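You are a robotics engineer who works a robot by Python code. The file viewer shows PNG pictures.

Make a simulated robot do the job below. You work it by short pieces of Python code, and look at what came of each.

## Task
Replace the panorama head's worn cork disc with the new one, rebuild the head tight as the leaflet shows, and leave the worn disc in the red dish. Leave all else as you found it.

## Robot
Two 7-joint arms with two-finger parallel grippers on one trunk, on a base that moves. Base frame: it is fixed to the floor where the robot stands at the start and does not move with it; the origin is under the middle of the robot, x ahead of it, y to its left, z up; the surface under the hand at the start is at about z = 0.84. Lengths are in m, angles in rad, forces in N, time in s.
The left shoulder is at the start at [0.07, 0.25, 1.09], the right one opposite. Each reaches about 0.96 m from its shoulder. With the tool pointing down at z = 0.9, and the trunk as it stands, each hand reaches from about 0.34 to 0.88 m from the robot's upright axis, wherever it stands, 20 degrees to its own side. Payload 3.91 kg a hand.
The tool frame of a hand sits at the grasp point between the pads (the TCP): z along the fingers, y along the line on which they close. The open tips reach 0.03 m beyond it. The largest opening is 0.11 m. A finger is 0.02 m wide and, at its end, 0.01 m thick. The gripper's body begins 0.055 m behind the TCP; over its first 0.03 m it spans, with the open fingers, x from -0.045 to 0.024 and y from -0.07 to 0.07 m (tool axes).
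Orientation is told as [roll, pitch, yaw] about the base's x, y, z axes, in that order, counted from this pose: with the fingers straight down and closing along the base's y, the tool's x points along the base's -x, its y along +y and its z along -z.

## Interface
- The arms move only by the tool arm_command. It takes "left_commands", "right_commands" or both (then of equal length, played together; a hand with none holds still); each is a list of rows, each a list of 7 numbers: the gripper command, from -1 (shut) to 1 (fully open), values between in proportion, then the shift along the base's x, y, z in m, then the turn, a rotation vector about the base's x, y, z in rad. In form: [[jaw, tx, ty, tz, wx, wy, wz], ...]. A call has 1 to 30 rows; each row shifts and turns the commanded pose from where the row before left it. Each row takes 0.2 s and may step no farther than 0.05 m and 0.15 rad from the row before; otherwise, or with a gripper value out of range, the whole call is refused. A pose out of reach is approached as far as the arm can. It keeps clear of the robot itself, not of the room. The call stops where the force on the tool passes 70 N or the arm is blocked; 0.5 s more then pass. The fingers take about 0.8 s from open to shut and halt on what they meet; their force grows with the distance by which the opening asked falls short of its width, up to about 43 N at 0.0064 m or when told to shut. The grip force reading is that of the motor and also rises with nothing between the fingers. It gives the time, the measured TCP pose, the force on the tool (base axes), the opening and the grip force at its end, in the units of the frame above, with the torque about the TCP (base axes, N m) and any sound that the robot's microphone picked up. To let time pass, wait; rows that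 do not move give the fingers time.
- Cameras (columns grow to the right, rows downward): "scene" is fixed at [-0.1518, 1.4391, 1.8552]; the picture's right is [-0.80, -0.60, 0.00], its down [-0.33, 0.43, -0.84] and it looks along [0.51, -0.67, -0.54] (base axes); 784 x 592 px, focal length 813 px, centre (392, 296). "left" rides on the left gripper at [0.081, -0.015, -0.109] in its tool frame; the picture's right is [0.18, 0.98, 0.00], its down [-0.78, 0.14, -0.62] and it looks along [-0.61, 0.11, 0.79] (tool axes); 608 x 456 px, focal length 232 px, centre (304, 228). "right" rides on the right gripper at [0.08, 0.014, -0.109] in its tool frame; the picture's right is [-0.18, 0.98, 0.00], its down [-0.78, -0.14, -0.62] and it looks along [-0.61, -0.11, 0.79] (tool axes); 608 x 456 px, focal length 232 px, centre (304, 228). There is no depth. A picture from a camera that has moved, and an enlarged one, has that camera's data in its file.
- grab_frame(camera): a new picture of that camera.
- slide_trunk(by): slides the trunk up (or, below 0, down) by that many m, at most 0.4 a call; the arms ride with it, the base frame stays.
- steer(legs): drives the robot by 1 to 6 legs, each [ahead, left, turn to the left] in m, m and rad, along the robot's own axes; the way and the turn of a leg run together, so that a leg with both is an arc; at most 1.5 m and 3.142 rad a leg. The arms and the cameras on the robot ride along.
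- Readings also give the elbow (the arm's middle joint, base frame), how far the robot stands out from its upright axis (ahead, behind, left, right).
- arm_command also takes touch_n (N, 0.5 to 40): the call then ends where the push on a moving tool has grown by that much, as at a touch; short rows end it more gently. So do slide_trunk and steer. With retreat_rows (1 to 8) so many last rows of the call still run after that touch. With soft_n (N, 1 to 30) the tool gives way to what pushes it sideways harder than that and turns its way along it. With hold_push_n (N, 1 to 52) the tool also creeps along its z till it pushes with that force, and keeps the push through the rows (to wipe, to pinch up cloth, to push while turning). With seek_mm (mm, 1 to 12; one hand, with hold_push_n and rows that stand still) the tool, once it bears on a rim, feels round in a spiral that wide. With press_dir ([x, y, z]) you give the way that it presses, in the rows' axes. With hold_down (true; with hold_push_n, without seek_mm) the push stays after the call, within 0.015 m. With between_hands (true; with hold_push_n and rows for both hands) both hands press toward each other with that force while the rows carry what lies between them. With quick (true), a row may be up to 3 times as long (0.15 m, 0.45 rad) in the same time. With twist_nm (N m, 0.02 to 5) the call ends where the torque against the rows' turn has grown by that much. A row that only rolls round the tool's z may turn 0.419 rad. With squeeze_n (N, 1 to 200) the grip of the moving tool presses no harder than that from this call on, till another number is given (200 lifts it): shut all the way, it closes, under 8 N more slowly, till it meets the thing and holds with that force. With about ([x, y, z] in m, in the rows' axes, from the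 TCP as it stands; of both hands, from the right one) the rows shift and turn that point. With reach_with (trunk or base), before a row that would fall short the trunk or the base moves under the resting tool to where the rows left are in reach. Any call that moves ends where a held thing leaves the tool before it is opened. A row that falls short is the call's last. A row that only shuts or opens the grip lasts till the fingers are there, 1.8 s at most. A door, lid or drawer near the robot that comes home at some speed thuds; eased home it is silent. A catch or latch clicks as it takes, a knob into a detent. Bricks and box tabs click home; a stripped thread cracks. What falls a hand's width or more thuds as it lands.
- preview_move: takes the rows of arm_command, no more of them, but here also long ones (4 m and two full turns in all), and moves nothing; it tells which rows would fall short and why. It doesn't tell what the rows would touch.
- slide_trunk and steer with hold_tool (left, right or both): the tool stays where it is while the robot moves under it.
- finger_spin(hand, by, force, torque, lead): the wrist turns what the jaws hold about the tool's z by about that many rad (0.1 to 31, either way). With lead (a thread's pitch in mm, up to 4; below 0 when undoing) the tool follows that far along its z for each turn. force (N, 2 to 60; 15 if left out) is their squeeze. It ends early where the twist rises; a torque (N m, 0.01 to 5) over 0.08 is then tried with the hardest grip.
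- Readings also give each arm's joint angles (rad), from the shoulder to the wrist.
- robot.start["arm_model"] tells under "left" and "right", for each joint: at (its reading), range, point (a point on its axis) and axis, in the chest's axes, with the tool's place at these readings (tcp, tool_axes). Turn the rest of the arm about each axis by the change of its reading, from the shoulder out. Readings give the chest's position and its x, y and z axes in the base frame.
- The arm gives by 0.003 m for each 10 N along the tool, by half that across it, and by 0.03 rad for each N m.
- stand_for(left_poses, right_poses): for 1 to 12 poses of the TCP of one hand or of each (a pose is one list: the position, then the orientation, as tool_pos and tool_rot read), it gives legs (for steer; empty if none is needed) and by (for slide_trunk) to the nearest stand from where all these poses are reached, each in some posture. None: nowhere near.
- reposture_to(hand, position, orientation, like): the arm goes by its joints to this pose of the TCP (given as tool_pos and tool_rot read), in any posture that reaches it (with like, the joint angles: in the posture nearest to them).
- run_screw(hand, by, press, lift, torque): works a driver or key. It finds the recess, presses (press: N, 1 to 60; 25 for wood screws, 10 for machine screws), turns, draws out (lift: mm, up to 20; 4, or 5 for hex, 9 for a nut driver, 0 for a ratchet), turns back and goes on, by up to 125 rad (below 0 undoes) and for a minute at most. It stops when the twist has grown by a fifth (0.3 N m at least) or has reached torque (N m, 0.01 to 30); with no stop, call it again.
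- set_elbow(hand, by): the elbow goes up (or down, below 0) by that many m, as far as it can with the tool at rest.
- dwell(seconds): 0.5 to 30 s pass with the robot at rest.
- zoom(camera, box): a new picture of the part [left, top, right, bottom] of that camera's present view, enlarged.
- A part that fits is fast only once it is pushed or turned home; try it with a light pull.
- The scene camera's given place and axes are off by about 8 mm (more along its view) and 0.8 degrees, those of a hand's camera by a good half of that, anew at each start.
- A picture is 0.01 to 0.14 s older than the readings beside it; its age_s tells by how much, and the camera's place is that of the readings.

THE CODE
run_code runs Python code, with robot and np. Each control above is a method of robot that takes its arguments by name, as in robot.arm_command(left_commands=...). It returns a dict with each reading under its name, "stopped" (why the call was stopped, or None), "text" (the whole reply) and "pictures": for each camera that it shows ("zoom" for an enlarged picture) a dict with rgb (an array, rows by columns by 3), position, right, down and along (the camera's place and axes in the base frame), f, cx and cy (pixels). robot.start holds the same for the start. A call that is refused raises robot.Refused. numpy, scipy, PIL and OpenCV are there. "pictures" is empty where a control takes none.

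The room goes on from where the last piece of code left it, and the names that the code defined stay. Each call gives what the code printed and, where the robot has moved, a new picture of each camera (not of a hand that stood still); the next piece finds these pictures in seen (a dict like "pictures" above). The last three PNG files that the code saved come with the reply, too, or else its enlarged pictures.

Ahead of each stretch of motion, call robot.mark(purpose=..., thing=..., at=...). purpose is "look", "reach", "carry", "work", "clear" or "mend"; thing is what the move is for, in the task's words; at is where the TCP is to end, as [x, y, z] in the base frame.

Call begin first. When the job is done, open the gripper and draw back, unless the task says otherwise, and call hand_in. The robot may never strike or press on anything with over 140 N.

Request:
begin()

```text
The code runs in /workdir/runs/start0.
time: 0.0
left_tool_pos: [0.3946, 0.4449, 1.0785]
left_tool_rot: [-0.001, 0.002, -0.001]
left_force: [-0.3, -0.6, -0.1]
left_wrist_torque: [-0.04, 0.03, 0.0]
left_grip_width: 0.1097
left_gripper_force: 0.0
left_joint angles: [0.122, 1.895, 0.209, 2.108, 2.019, -1.677, 0.578]
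left_elbow: [0.0744, 0.6258, 1.2216]
right_tool_pos: [0.554, 0.078, 1.1104]
right_tool_rot: [-0.001, 0.002, 0.0]
right_force: [-0.3, 0.0, -0.3]
right_wrist_torque: [-0.01, -0.01, -0.04]
right_grip_width: 0.1102
right_gripper_force: 0.0
right_joint angles: [1.744, 0.065, -1.232, 1.384, -1.459, 1.943, -1.772]
right_elbow: [0.4646, -0.2578, 1.164]
trunk travel left (down, up): [-0.525, 0.415]
robot x, y, heading: [-0.0003, 0.0007, 0.002]
stands out: [0.601, 0.29, 0.714, 0.33]
chest position: [0.004, 0.002, 1.0906]
chest axes: [[1.0, 0.0, -0.0032], [0.0, 1.0, -0.0019], [0.0032, 0.0019, 1.0]]
at 0 s; pictures: scene, right, left
```

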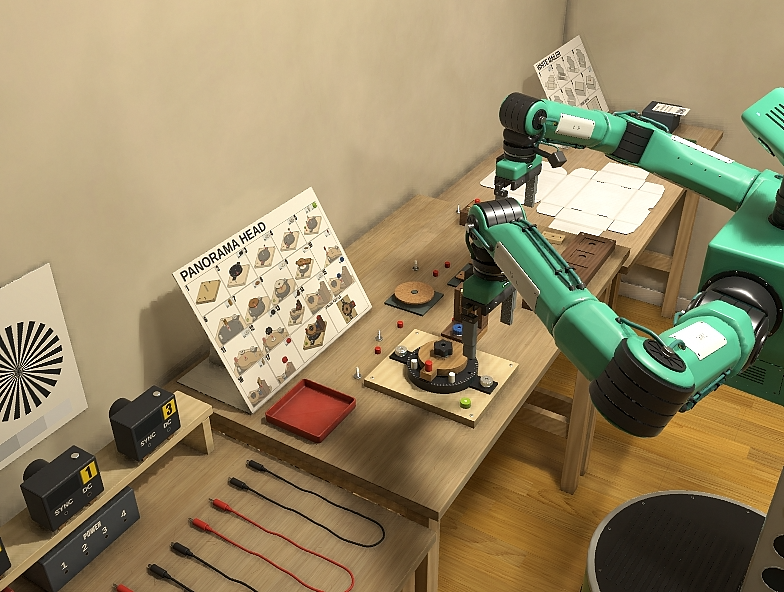

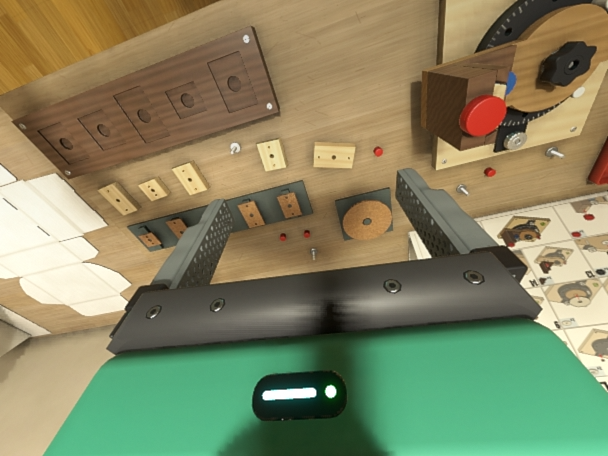

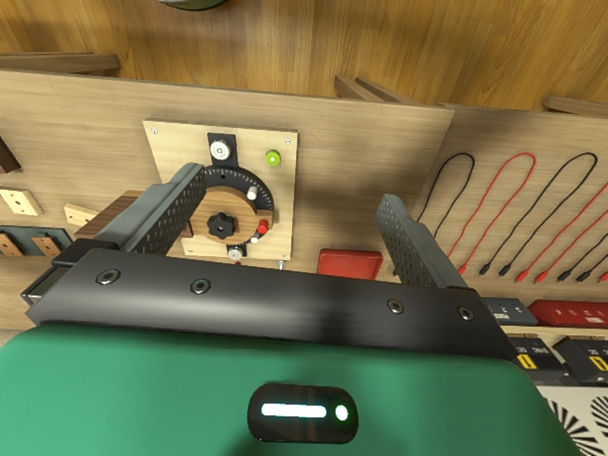

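```python
from PIL import Image
def sv(p,name):
    Image.fromarray(np.asarray(p['rgb']).astype(np.uint8)).save(name)
print(robot.start.keys())
z=robot.zoom(camera='scene',box=[165,180,385,420]); print(z['text']); sv(z['pictures']['zoom'],'a.png')
z=robot.zoom(camera='scene',box=[345,290,535,435]); sv(z['pictures']['zoom'],'b.png')
z=robot.zoom(camera='scene',box=[360,200,540,340]); sv(z['pictures']['zoom'],'c.png')
print(z['pictures']['zoom']['rgb'].shape)
```

```text
dict_keys(['stopped', 'text', 'time', 'left_tool_pos', 'left_tool_rot', 'left_force', 'left_wrist_torque', 'left_grip_width', 'left_gripper_force', 'left_joint angles', 'left_elbow', 'right_tool_pos', 'right_tool_rot', 'right_force', 'right_wrist_torque', 'right_grip_width', 'right_gripper_force', 'right_joint angles', 'right_elbow', 'trunk travel left (down, up)', 'robot x, y, heading', 'stands out', 'chest position', 'chest axes', 'pictures', 'arm_model'])
2.47 times; it has an f, cx and cy of its own
(592, 784, 3)
at 0 s; pictures: a.png, b.png, c.png
```

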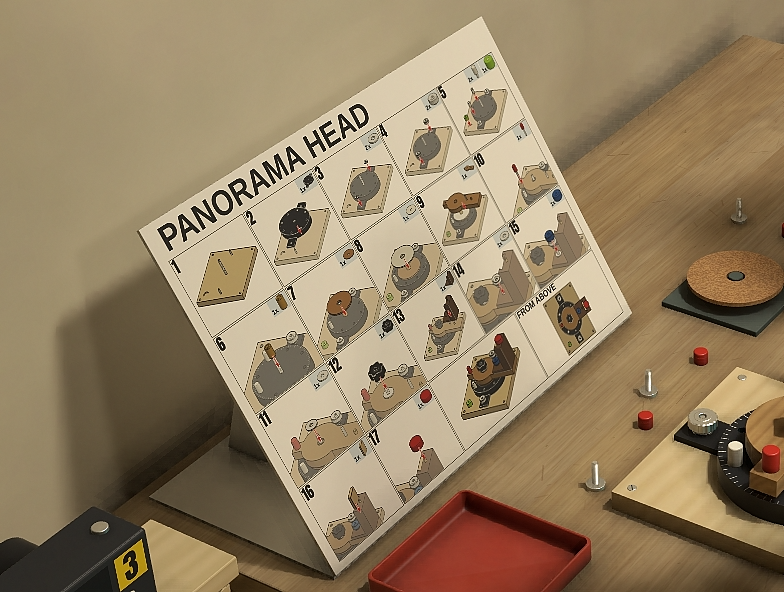

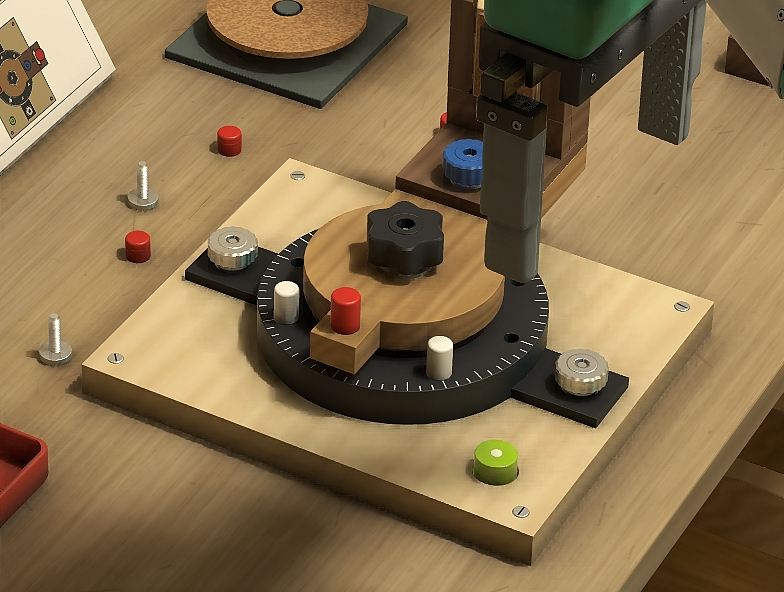

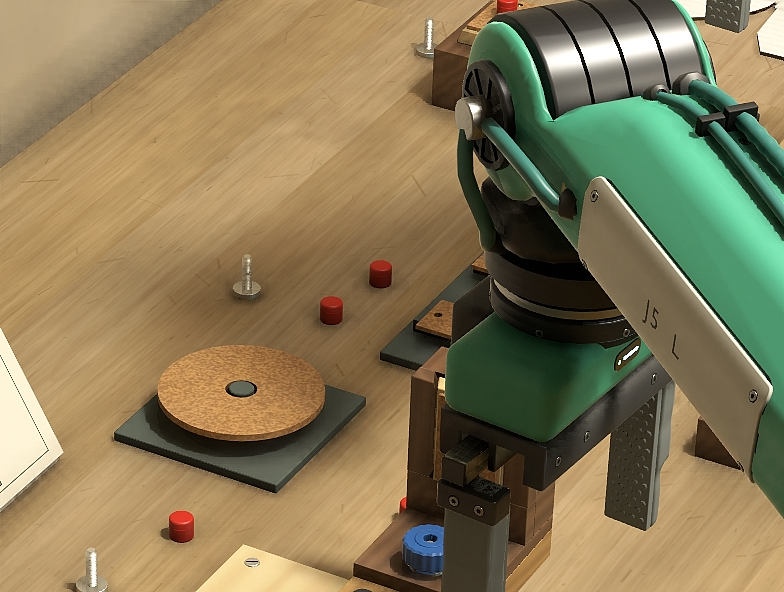

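```python
import cv2
S=robot.start['pictures']
for k,v in S.items(): print(k,{a:b for a,b in v.items() if a!='rgb'})
def mosaic(cam,x0,y0,x1,y1,base,sc=6):
    W,H=base['rgb'].shape[1],base['rgb'].shape[0]
    bw,bh=W/sc,H/sc
    out=np.zeros((int((y1-y0)*sc),int((x1-x0)*sc),3),np.uint8)
    y=y0
    while y<y1:
        x=x0
        while x<x1:
            z=robot.zoom(camera=cam,box=[x,y,x+bw,y+bh])['pictures']['zoom']
            s=z['f']/base['f']
            # zoom pixel u -> base pixel (u-cx)/s+basecx
            M=np.array([[sc/s,0,(base['cx']-z['cx']/s-x0)*sc],[0,sc/s,(base['cy']-z['cy']/s-y0)*sc]])
            im=cv2.warpAffine(np.asarray(z['rgb']).astype(np.uint8),M,(out.shape[1],out.shape[0]))
            m=cv2.warpAffine(np.ones(z['rgb'].shape[:2],np.float32),M,(out.shape[1],out.shape[0]))>0.99
            out[m]=im[m]
            x+=bw-4
        y+=bh-4
    return out
mo=mosaic('scene',165,180,385,420,S['scene'])
print(mo.shape)
src=np.float32([[172,272],[313,187],[372,307],[251,413]])
src=(src-[165,180])*6
H=cv2.getPerspectiveTransform(np.float32(src),np.float32([[0,0],[2000,0],[2000,1600],[0,1600]]))
R=cv2.warpPerspective(mo,H,(2000,1600),flags=cv2.INTER_CUBIC)
Image.fromarray(R).save('leaf.png')
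Image.fromarray(R[150:900,:1250]).save('a.png')
Image.fromarray(R[800:,:1250]).save('b.png')
Image.fromarray(R[150:,1100:]).save('c.png')
```

```text
scene {'position': array([-0.1518,  1.4391,  1.8552]), 'right': array([-0.7975, -0.6034,  0.    ]), 'down': array([-0.328 ,  0.4336, -0.8393]), 'along': array([ 0.5064, -0.6693, -0.5437]), 'f': 813.3, 'cx': 392.0, 'cy': 296.0, 'age_s': 0.041}
right {'position': array([0.4755, 0.0927, 1.2177]), 'right': array([ 0.1795,  0.9838, -0.0027]), 'down': array([ 0.7764, -0.1399,  0.6146]), 'along': array([ 0.6041, -0.1124, -0.7889]), 'f': 232.2, 'cx': 304.0, 'cy': 228.0, 'age_s': 0.04}
left {'position': array([0.313 , 0.4314, 1.1872]), 'right': array([-0.1793,  0.9838, -0.0015]), 'down': array([0.7769, 0.1425, 0.6133]), 'along': array([ 0.6037,  0.1088, -0.7899]), 'f': 232.2, 'cx': 304.0, 'cy': 228.0, 'age_s': 0.02}
(1440, 1320, 3)
at 0 s; pictures: a.png, b.png, c.png
```

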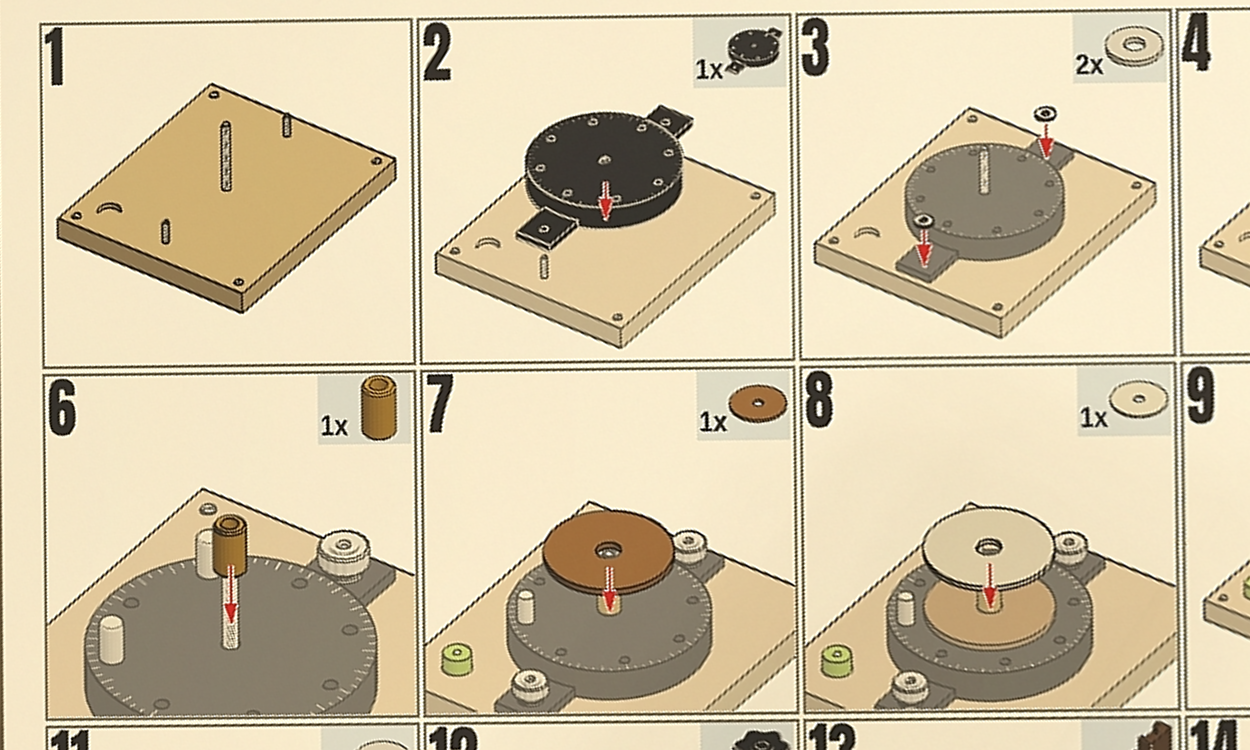

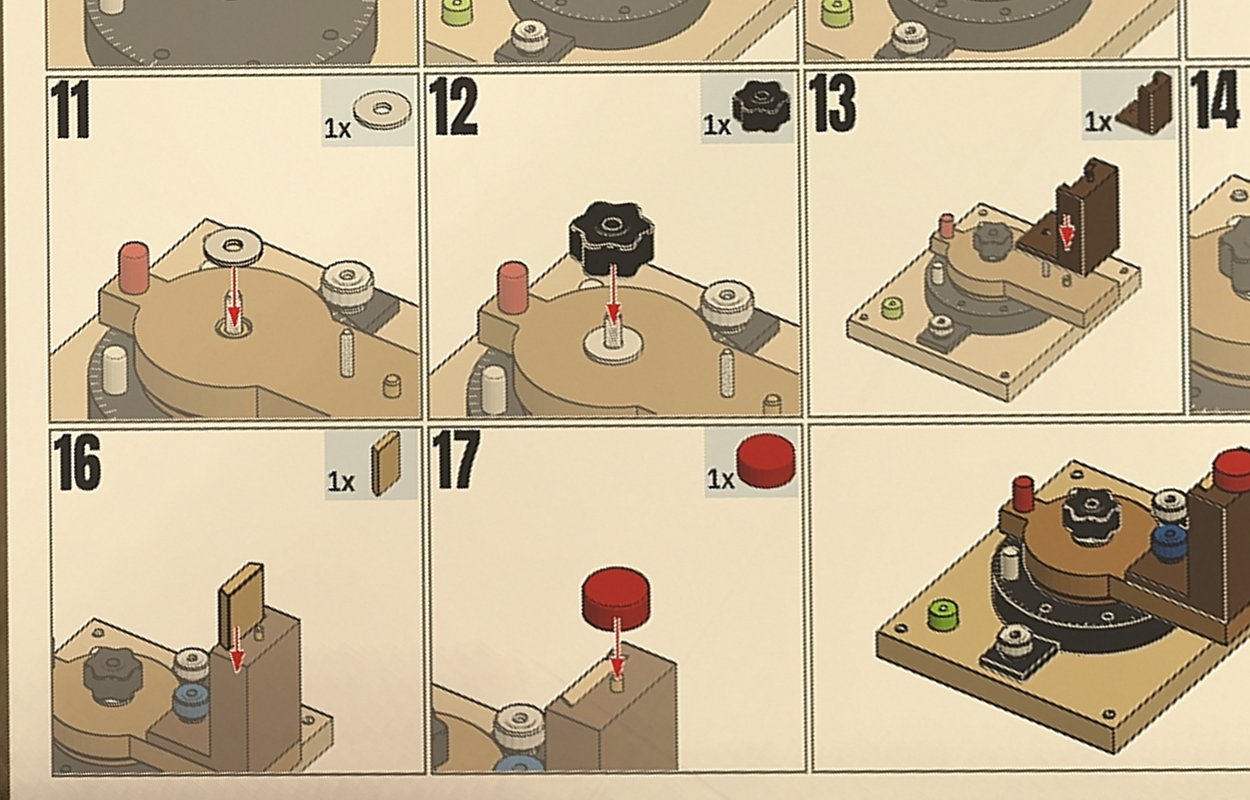

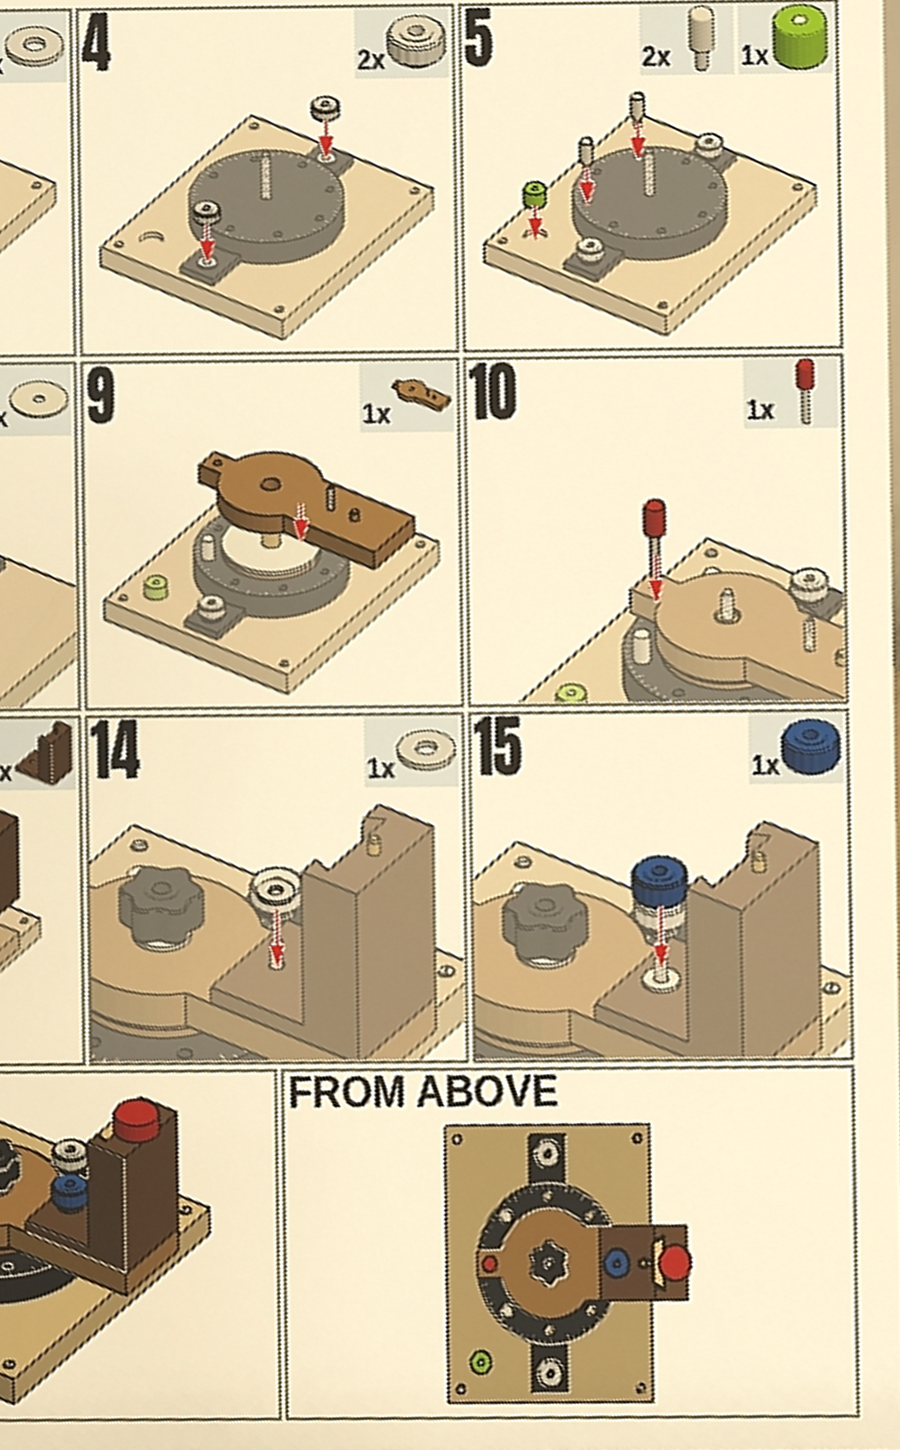

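```python
P={}
def Z(cam,cx,cy,sc,name=None,key=None):
    W,H=(784,592) if cam=='scene' else (608,456)
    bw,bh=W/sc,H/sc
    z=robot.zoom(camera=cam,box=[cx-bw/2,cy-bh/2,cx+bw/2,cy+bh/2])['pictures']['zoom']
    if name: sv(z,name)
    if key: P[key]=z
    return z
z=Z('scene',445,355,6,'a.png','s_head')
z=Z('left',222,195,2.8,'b.png','l_head')
z=Z('right',510,90,2.6,'c.png','r_head')
print({a:b for a,b in z.items() if a!='rgb'}, z['rgb'].shape)
print(robot.start['arm_model'])
```

```text
Traceback (most recent call last):
  File "code3", line 12, in <module>
    z=Z('right',510,90,2.6,'c.png','r_head')
  File "code3", line 6, in Z
    z=robot.zoom(camera=cam,box=[cx-bw/2,cy-bh/2,cx+bw/2,cy+bh/2])['pictures']['zoom']
      ~~~~~~~~~~^^^^^^^^^^^^^^^^^^^^^^^^^^^^^^^^^^^^^^^^^^^^^^^^^^
Refused: 626.9230769230769 is not a number from 0 to 608
at 0 s; pictures: a.png, b.png
```

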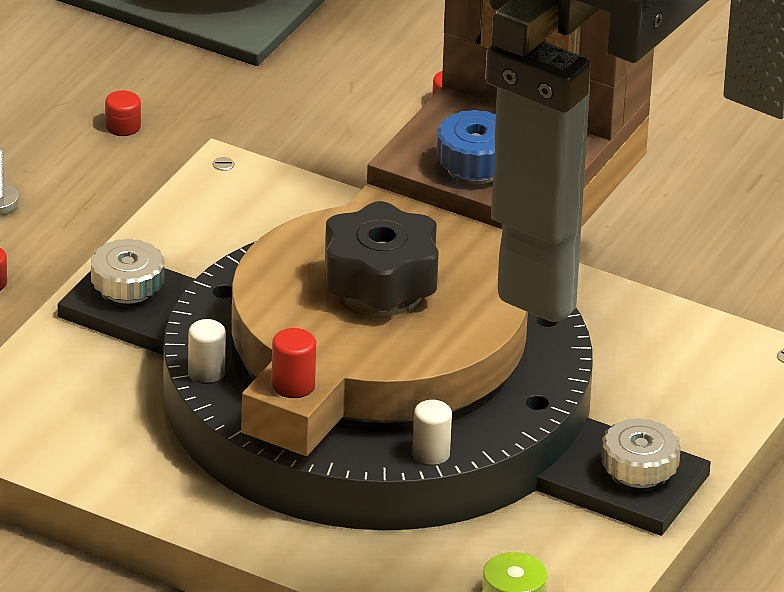

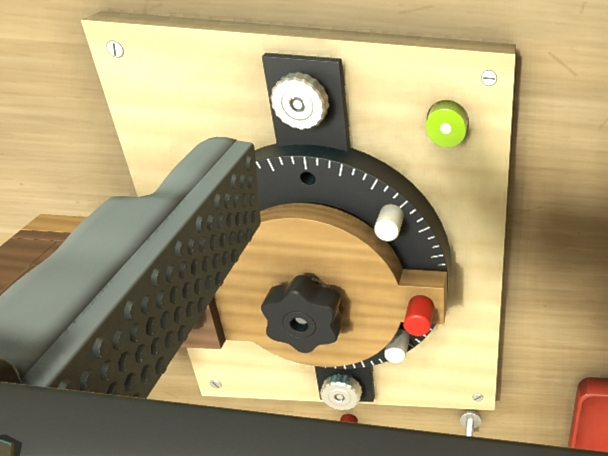

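```python
def Z(cam,cx,cy,sc,name=None,key=None):
    W,H=(784,592) if cam=='scene' else (608,456)
    bw,bh=W/sc,H/sc
    cx=min(max(cx,bw/2),W-bw/2);cy=min(max(cy,bh/2),H-bh/2)
    z=robot.zoom(camera=cam,box=[max(0,cx-bw/2),max(0,cy-bh/2),min(W,cx+bw/2),min(H,cy+bh/2)])['pictures']['zoom']
    if name: sv(z,name)
    if key: P[key]=z
    return z
z=Z('right',510,90,2.6,'a.png','r_head')
print({a:b for a,b in z.items() if a!='rgb'}, z['rgb'].shape)
z=Z('right',368,215,6,'b.png','r_new')
z=Z('scene',415,292,6,'c.png','s_new')
print(robot.start['arm_model'])
```

```text
{'position': array([0.4755, 0.0927, 1.2177]), 'right': array([ 0.1795,  0.9838, -0.0027]), 'down': array([ 0.7764, -0.1399,  0.6146]), 'along': array([ 0.6041, -0.1124, -0.7889]), 'f': 603.7, 'cx': -182.3, 'cy': 586.8, 'age_s': 0.04} (456, 608, 3)
{'left': {'at': [0.12147, 1.8949, 0.21014, 2.10906, 2.01917, -1.67796, 0.57805], 'range': [[-1.15192, 2.96706], [-0.40143, 2.56563], [-2.56563, 2.56563], [0.03491, 2.51327], [-2.86234, 2.86234], [-2.00713, 2.00713], [-3.00197, 3.00197]], 'point': [[0.0665, 0.1723, 0.0009], [0.0665, 0.2479, 0.001], [0.0617, 0.3616, 0.0392], [0.0695, 0.6255, 0.1345], [0.1771, 0.5767, 0.1562], [0.3865, 0.4401, 0.1839], [0.3868, 0.4402, 0.1289]], 'axis': [[0.0, -1.0, -0.0019], [0.9922, -0.0002, 0.1243], [0.0396, -0.9473, -0.3178], [0.3222, 0.3132, -0.8934], [-0.8324, 0.5432, -0.1098], [-0.546, -0.8378, -0.0055], [-0.0054, -0.003, 1.0]], 'slides': [False, False, False, False, False, False, False], 'tcp': [0.3876, 0.4406, -0.0061], 'tool_axes': [[-1.0, -0.0005, -0.0054], [-0.0005, 1.0, 0.003], [0.0054, 0.003, -1.0]]}, 'right': {'at': [1.74358, 0.0644, -1.2315, 1.3844, -1.45892, 1.9422, -1.77099], 'range': [[-1.15192, 2.96706], [-0.40143, 2.56563], [-2.56563, 2.56563], [0.03491, 2.51327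], [-2.86234, 2.86234], [-2.00713, 2.00713], [-3.00197, 3.00197]], 'point': [[0.0665, -0.1765, 0.0002], [0.0665, -0.2521, 0.0001], [0.1844, -0.2599, 0.021], [0.4595, -0.2592, 0.0767], [0.5005, -0.1559, 0.1223], [0.5467, 0.0736, 0.2145], [0.547, 0.0737, 0.1595]], 'axis': [[0.0, -1.0, -0.0019], [0.1751, 0.0019, -0.9845], [0.9825, -0.0646, 0.1746], [-0.1862, -0.3339, 0.924], [0.1835, 0.9121, 0.3666], [-0.98, 0.1991, -0.0047], [0.0054, 0.003, -1.0]], 'slides': [False, False, False, False, False, False, False], 'tcp': [0.5477, 0.0741, 0.0245], 'tool_axes': [[-1.0, 0.0002, -0.0054], [0.0001, 1.0, 0.003], [0.0054, 0.003, -1.0]]}}
at 0 s; pictures: a.png, b.png, c.png
```

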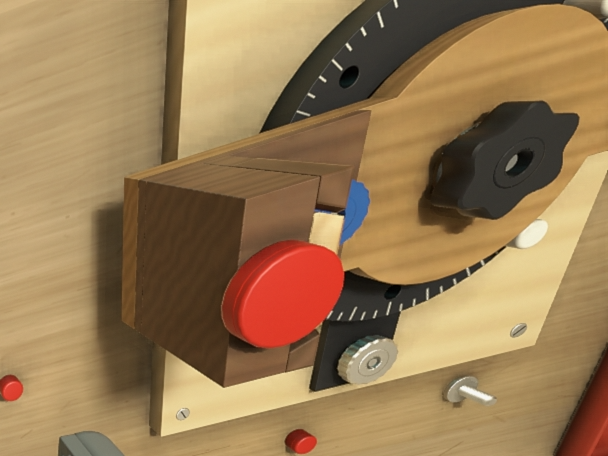

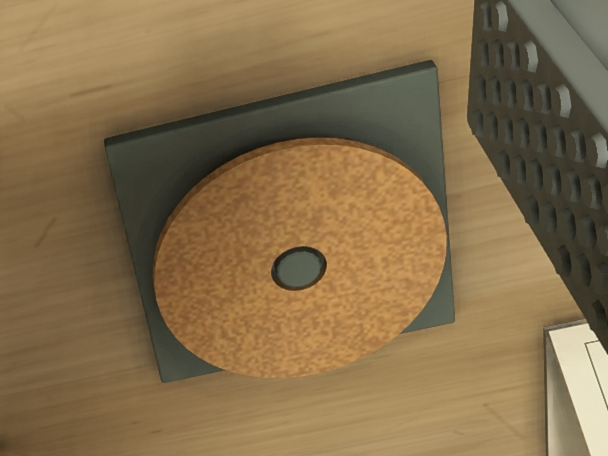

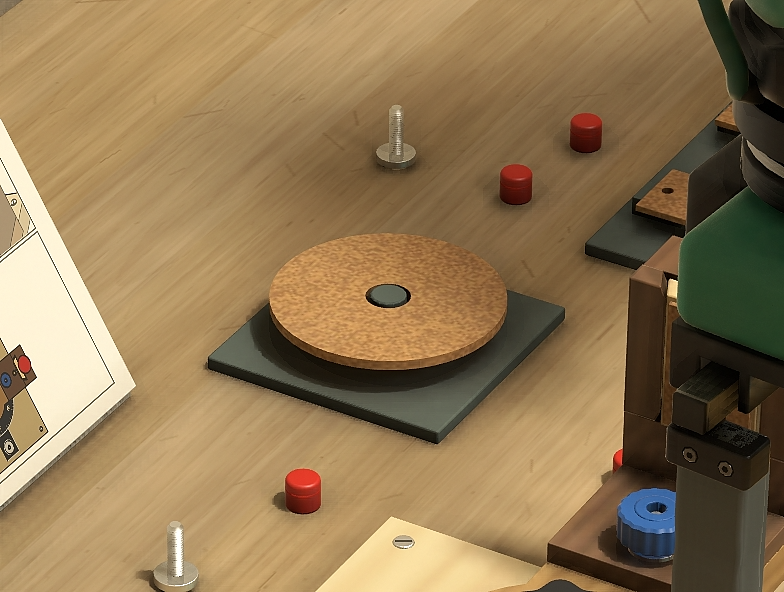

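```python
from scipy.optimize import least_squares
from scipy.spatial.transform import Rotation as Rot
CAM={'s':np.zeros(6),'l':np.zeros(6),'r':np.zeros(6)}
def campose(key,d=None):
    p=P[key]; d=CAM[key[0]] if d is None else d
    R=np.array([p['right'],p['down'],p['along']],float).T
    u,s,vt=np.linalg.svd(R); R=u@vt
    return np.array(p['position'],float)+R@d[:3], R@Rot.from_rotvec(d[3:]).as_matrix()
def proj(key,X,d=None):
    c,R=campose(key,d); p=P[key]
    q=(np.asarray(X,float)-c)@R
    return np.stack([p['cx']+p['f']*q[...,0]/q[...,2],p['cy']+p['f']*q[...,1]/q[...,2]],-1)
def ray(key,u,v):
    c,R=campose(key); p=P[key]
    d=R@np.array([(u-p['cx'])/p['f'],(v-p['cy'])/p['f'],1]); return c,d/np.linalg.norm(d)
def onz(key,u,v,z):
    c,d=ray(key,u,v); return c+d*(z-c[2])/d[2]
def tri(obs):
    A=np.zeros((3,3));b=np.zeros(3)
    for k,u,v in obs:
        c,d=ray(k,u,v);M=np.eye(3)-np.outer(d,d);A+=M;b+=M@c
    return np.linalg.solve(A,b)
OBS={}
def add(key,**kw):
    for n,(u,v) in kw.items():
        OBS.setdefault(n,{})[key]=(u,v)
add('s_head',knob=(383,234),pin=(294,339),wfar=(207,329),wnear=(433,410),nfar=(128,258),nnear=(642,439),sFR=(223,163),green=(515,572),cap1=(123,100),hfar=(223,291),hnear=(538,402))
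add('l_head',knob=(298,323),pin=(419,322),wnear=(388,228),wfar=(396,353),nnear=(297,104),nfar=(340,394),sNR=(115,49),sNL=(489,78),sFL=(478,397),sFR=(216,384),green=(446,128),hnear=(308,178))
add('r_head',knob=(519,163),nfar=(375,362),sFR=(183,413),sFL=(518,330),cap1=(302,440),hfar=(393,292),wfar=(533,233))
add('s_new',newc=(388,294),mFL=(208,359),mNL=(438,433),mNR=(565,307),cap1=(303,478),sFR=(403,541))
add('r_new',newc=(299,269),mFL=(455,321),mNL=(436,66),mNR=(105,144))
for k,v in S.items(): P[k[0]+'_0']=v
for n,o in OBS.items():
    if len(o)>1:
        X=tri([(k,*uv) for k,uv in o.items()]); print(n,X.round(4),[ (proj(k,X)-uv).round(0).tolist() for k,uv in o.items()])
z=Z('scene',445,375,4.2,'a.png','s_board')
z=Z('scene',310,410,6,'b.png','s_dish')
z=Z('right',330,200,2.5,'c.png','r_mid')
```

```text
knob [0.5379 0.3575 0.9227] [[8.0, -22.0], [18.0, 1.0], [-18.0, -2.0]]
pin [0.5411 0.4084 0.9024] [[-3.0, -4.0], [1.0, -3.0]]
wfar [0.5751 0.4038 0.894 ] [[6.0, -19.0], [14.0, 1.0], [-16.0, -2.0]]
wnear [0.5016 0.3847 0.8762] [[-1.0, -1.0], [0.0, -1.0]]
nfar [0.6328 0.3683 0.8769] [[6.0, -21.0], [14.0, 0.0], [-13.0, -3.0]]
nnear [0.4522 0.3318 0.8532] [[3.0, 2.0], [0.0, 3.0]]
sFR [0.6557 0.2824 0.8554] [[3.0, -16.0], [20.0, -4.0], [-10.0, -3.0], [4.0, -15.0]]
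green [0.4523 0.4086 0.849 ] [[2.0, 1.0], [0.0, 1.0]]
cap1 [0.6643 0.3327 0.9001] [[-0.0, -0.0], [-0.0, -0.0], [-0.0, 0.0]]
hfar [0.5967 0.3716 0.8748] [[-8.0, -6.0], [-1.0, -6.0]]
hnear [0.4914 0.3362 0.8538] [[-1.0, -1.0], [-0.0, -1.0]]
sFL [0.6328 0.451  0.868 ] [[1.0, 4.0], [-3.0, -4.0]]
newc [0.7531 0.163  0.8576] [[-7.0, -8.0], [-3.0, -12.0]]
mFL [0.7972 0.2185 0.8406] [[-8.0, -10.0], [-3.0, -14.0]]
mNL [0.6976 0.208  0.8403] [[-7.0, -6.0], [-3.0, -11.0]]
mNR [0.7084 0.1073 0.8393] [[-6.0, -5.0], [-3.0, -9.0]]
at 0 s; pictures: a.png, b.png, c.png
```

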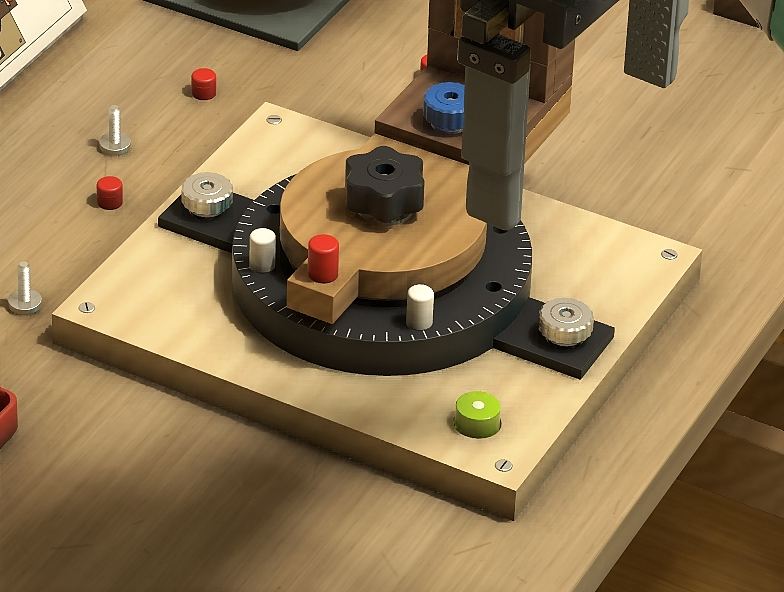

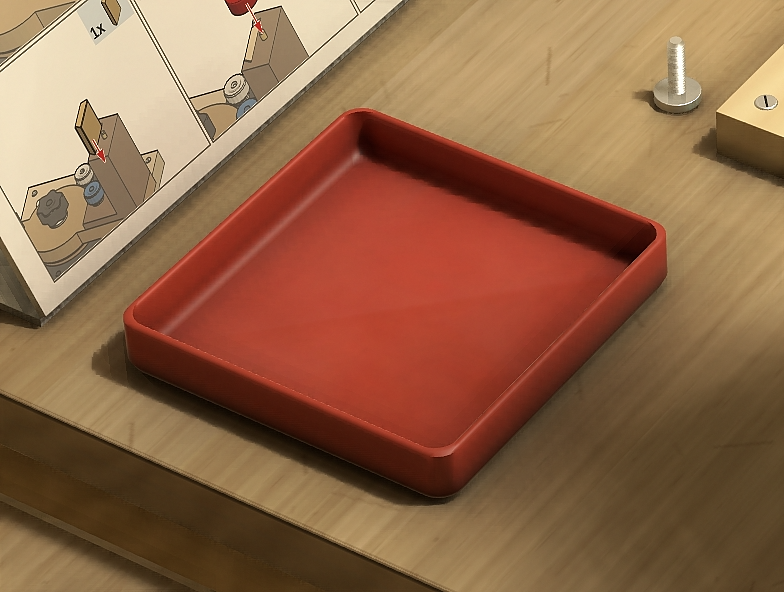

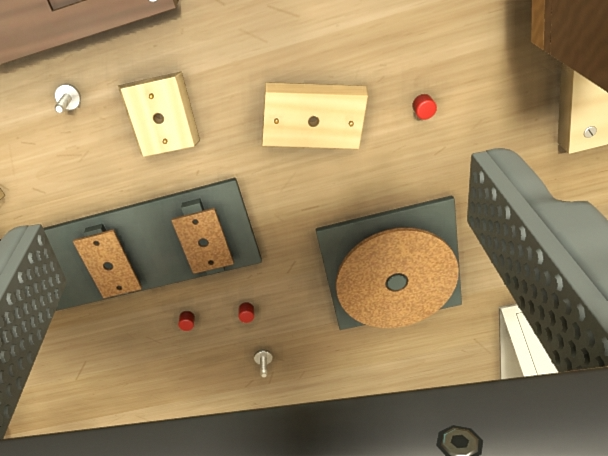

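```python
del OBS['cap1']['r_head']
add('r_head',cap2=(302,440))
add('s_board',cap2=(110,186),sFL=(87,307),sNL=(504,465),sNR=(669,254),sFR=(274,119),cap1=(204,76))
add('r_mid',cap3=(247,315),cap4=(186,323),sFR=(590,132))
add('s_new',cap3=(516,174),cap4=(586,123))
LEVEL=[['sFR','sFL','sNL','sNR'],['nfar','nnear'],['wfar','wnear'],['hfar','hnear'],['mFL','mNL','mNR'],['cap2','cap3','cap4']]
PT={}; KNOWN={}
def BA(verbose=True,sig=1.5,extra=None):
    names=[n for n,o in OBS.items() if len(set(tuple(np.round(P[k]['position'],3)) for k in o))>1]
    X0=np.array([tri([(k,*uv) for k,uv in OBS[n].items()]) for n in names])
    idx={n:i for i,n in enumerate(names)}
    def f(x):
        d={'s':x[:6],'l':x[6:12],'r':x[12:18]};X=x[18:].reshape(-1,3);r=[]
        for n in names:
            for k,uv in OBS[n].items():
                r+=list((proj(k,X[idx[n]],d[k[0]])-uv)/sig)
        r+=list(d['s']/[.006,.006,.01,.01,.01,.01])
        for c in 'lr': r+=list(d[c]/[.003,.003,.005,.006,.006,.006])
        for g in LEVEL:
            g=[n for n in g if n in idx]
            if len(g)>1:
                zz=X[[idx[n] for n in g],2]; r+=list((zz-zz.mean())/0.0002)
        for n,(v,s) in KNOWN.items():
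            if n in idx:
                for a in range(3):
                    if v[a] is not None: r.append((X[idx[n],a]-v[a])/s)
        if extra: r+=list(extra(d,{n:X[idx[n]] for n in names}))
        return np.array(r)
    s=least_squares(f,np.r_[CAM['s'],CAM['l'],CAM['r'],X0.ravel()],loss='soft_l1',x_scale=0.001)
    x=s.x;CAM['s'],CAM['l'],CAM['r']=x[:6],x[6:12],x[12:18]
    sd=np.sqrt(np.diag(np.linalg.pinv(s.jac.T@s.jac)))
    for n in names:
        PT[n]=x[18+3*idx[n]:21+3*idx[n]]
        if verbose: print(n,PT[n].round(4),(sd[18+3*idx[n]:21+3*idx[n]]*1000).round(1),{k:(proj(k,PT[n])-uv).round(0).tolist() for k,uv in OBS[n].items()})
    print({k:v.round(4) for k,v in CAM.items()},s.cost, sd[:18].round(4))
BA()
```

```text
knob [0.5361 0.3589 0.9251] [3.9 4.1 4.5] {'s_head': [0.0, -1.0], 'l_head': [1.0, -0.0], 'r_head': [-0.0, -0.0]}
pin [0.5298 0.4179 0.9212] [3.9 4.1 4.7] {'s_head': [0.0, 1.0], 'l_head': [-0.0, 2.0]}
wfar [0.5727 0.4046 0.8976] [4.1 4.2 4.7] {'s_head': [0.0, 0.0], 'l_head': [-0.0, 1.0], 'r_head': [0.0, 0.0]}
wnear [0.4908 0.3964 0.8976] [3.8 4.1 4.7] {'s_head': [0.0, 1.0], 'l_head': [-0.0, 1.0]}
nfar [0.6305 0.3693 0.8798] [4.3 4.2 4.8] {'s_head': [0.0, 0.0], 'l_head': [0.0, 1.0], 'r_head': [-0.0, -1.0]}
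nnear [0.4415 0.3493 0.8797] [3.7 4.1 4.8] {'s_head': [0.0, -0.0], 'l_head': [0.0, -0.0]}
sFR [0.6531 0.2825 0.8601] [4.4 4.3 4.9] {'s_head': [-0.0, -0.0], 'l_head': [0.0, -2.0], 'r_head': [-0.0, 1.0], 's_new': [0.0, 0.0], 's_board': [-0.0, -0.0], 'r_mid': [0.0, -0.0]}
green [0.4448 0.4184 0.8697] [3.7 4.1 4.9] {'s_head': [-0.0, -0.0], 'l_head': [-0.0, -0.0]}
hfar [0.5943 0.3653 0.8799] [4.1 4.2 4.8] {'s_head': [-0.0, -0.0], 'r_head': [-0.0, -0.0]}
hnear [0.4784 0.3532 0.8799] [3.8 4.1 4.8] {'s_head': [-0.0, -0.0], 'l_head': [-0.0, -1.0]}
sNR [0.4379 0.2602 0.8601] [3.8 4.4 4.9] {'l_head': [0.0, -0.0], 's_board': [0.0, -1.0]}
sNL [0.4198 0.4359 0.8601] [3.7 4.1 4.9] {'l_head': [-0.0, -1.0], 's_board': [-0.0, -0.0]}
sFL [0.6352 0.458  0.8601] [4.4 4.3 4.9] {'l_head': [-1.0, -1.0], 'r_head': [0.0, 0.0], 's_board': [-1.0, -0.0]}
newc [0.7485 0.1589 0.8643] [5.  4.7 5.1] {'s_new': [-0.0, -0.0], 'r_new': [-0.0, -0.0]}
mFL [0.7927 0.2138 0.8469] [5.3 4.7 5.1] {'s_new': [-1.0, -2.0], 'r_new': [-0.0, -2.0]}
mNL [0.6936 0.2034 0.8469] [4.7 4.5 5.1] {'s_new': [-0.0, -0.0], 'r_new': [-0.0, -0.0]}
mNR [0.7035 0.1042 0.8469] [4.8 4.9 5.1] {'s_new': [1.0, 1.0], 'r_new': [0.0, 1.0]}
cap2 [0.6915 0.3669 0.8512] [4.7 4.4 5.2] {'r_head': [1.0, 3.0], 's_board': [1.0, 0.0]}
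cap3 [0.7709 0.0398 0.8512] [5.4 5.4 5.2] {'r_mid': [-1.0, 0.0], 's_new': [-0.0, 1.0]}
cap4 [ 0.7709 -0.0107  0.8512] [5.5 5.7 5.2] {'r_mid': [-0.0, 1.0], 's_new': [0.0, 0.0]}
{'s': array([ 0.0044, -0.0019,  0.0026,  0.0038, -0.0003,  0.0046]), 'l': array([0.0046, 0.0018, 0.0061, 0.0007, 0.0074, 0.0053]), 'r': array([-0.003 , -0.0007, -0.0011,  0.0043, -0.0017, -0.0019])} 11.666147243220125 [0.0062 0.0053 0.01   0.003  0.0039 0.0044 0.0044 0.0028 0.0045 0.005
 0.007  0.0059 0.0044 0.0027 0.0046 0.0056 0.0051 0.0039]
at 0 s; pictures: none, as the robot has not moved
```

```python
C=(PT['nfar']+PT['nnear'])/2; dd=PT['nfar']-PT['nnear']; TH=np.arctan2(dd[1],dd[0]); print(C,TH,np.linalg.norm(dd))
def Hd(u,v,z): 
    return np.array([C[0]+u*np.cos(TH)-v*np.sin(TH),C[1]+u*np.sin(TH)+v*np.cos(TH),z])
def toH(X):
    d=np.asarray(X)[:2]-C[:2]; return np.array([d[0]*np.cos(TH)+d[1]*np.sin(TH),-d[0]*np.sin(TH)+d[1]*np.cos(TH),X[2]])
for n in PT: print(n,toH(PT[n]).round(4))
def circ(c,r,z,n=72):
    a=np.linspace(0,2*np.pi,n+1); return np.stack([c[0]+r*np.cos(a),c[1]+r*np.sin(a),np.full(n+1,z)],1)
def overlay(key,curves,name,up=2,crop=None):
    im=cv2.resize(np.asarray(P[key]['rgb']).astype(np.uint8),None,fx=up,fy=up,interpolation=cv2.INTER_CUBIC)
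    cols=[(0,255,255),(255,0,255),(0,255,0),(255,255,0),(0,128,255),(255,128,0)]
    for i,c in enumerate(curves):
        q=(proj(key,np.array(c))+0.5)*up-0.5
        cv2.polylines(im,[np.round(q*8).astype(np.int32)],False,cols[i%6],1,cv2.LINE_AA,3)
    if crop: im=im[crop[1]*up:crop[3]*up,crop[0]*up:crop[2]*up]
    Image.fromarray(im).save(name)
for z in (0.899,0.901,0.903,0.905):
    print(z,[toH(onz('s_head',*uv,z)).round(4)[:2].tolist() for uv in [(243,390),(307,416),(346,379)]],[toH(onz('l_head',*uv,z)).round(4)[:2].tolist() for uv in [(445,288),(398,286)]],[toH(onz('r_head',*uv,z)).round(4)[:2].tolist() for uv in [(140,180),(134,328),(371,110)]])
cv=[circ(C,.07,.880),circ(C,.048,.903),circ(C,.0185,.925),circ(PT['pin'],.007,.921),circ(PT['wnear'],.006,.8976)]
overlay('s_head',cv,'a.png'); overlay('l_head',cv,'b.png'); overlay('r_head',cv,'c.png')
```

```text
[0.53604829 0.35927292 0.87974919] 0.10543055019138918 0.1900545468891526
knob [ 0.000e+00 -3.000e-04  9.251e-01]
pin [-1.000e-04  5.900e-02  9.212e-01]
wfar [0.0412 0.0412 0.8976]
wnear [-0.0411  0.0417  0.8976]
nfar [0.095  0.     0.8798]
nnear [-0.095   0.      0.8797]
sFR [ 0.1083 -0.0887  0.8601]
green [-0.0845  0.0684  0.8697]
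hfar [ 5.850e-02 -1.000e-04  8.799e-01]
hnear [-0.058   0.      0.8799]
sNR [-0.108  -0.0882  0.8601]
sNL [-0.1076  0.0885  0.8601]
sFL [0.109  0.0877 0.8601]
newc [ 0.1902 -0.2216  0.8643]
mFL [ 0.2399 -0.1716  0.8469]
mNL [ 0.1403 -0.1716  0.8469]
mNR [ 0.1397 -0.2713  0.8469]
cap2 [ 0.1553 -0.0088  0.8512]
cap3 [ 0.1999 -0.3424  0.8512]
cap4 [ 0.1946 -0.3926  0.8512]
0.899 [[0.015, 0.0645], [-0.0089, 0.0658], [-0.0105, 0.0429]] [[-0.0081, 0.0702], [-0.0077, 0.0453]] [[-0.0313, -0.1331], [0.0326, -0.1341], [-0.0297, -0.0424]]
0.901 [[0.0137, 0.0668], [-0.01, 0.0681], [-0.0116, 0.0452]] [[-0.0095, 0.0704], [-0.0091, 0.0457]] [[-0.0316, -0.1339], [0.0318, -0.1349], [-0.0301, -0.0438]]
0.903 [[0.0125, 0.0691], [-0.0112, 0.0703], [-0.0128, 0.0475]] [[-0.0109, 0.0706], [-0.0105, 0.0461]] [[-0.032, -0.1347], [0.0311, -0.1357], [-0.0305, -0.0452]]
0.905 [[0.0113, 0.0713], [-0.0124, 0.0726], [-0.014, 0.0498]] [[-0.0123, 0.0708], [-0.0119, 0.0465]] [[-0.0324, -0.1355], [0.0303, -0.1365], [-0.0309, -0.0466]]
at 0 s; pictures: a.png, b.png, c.png
```

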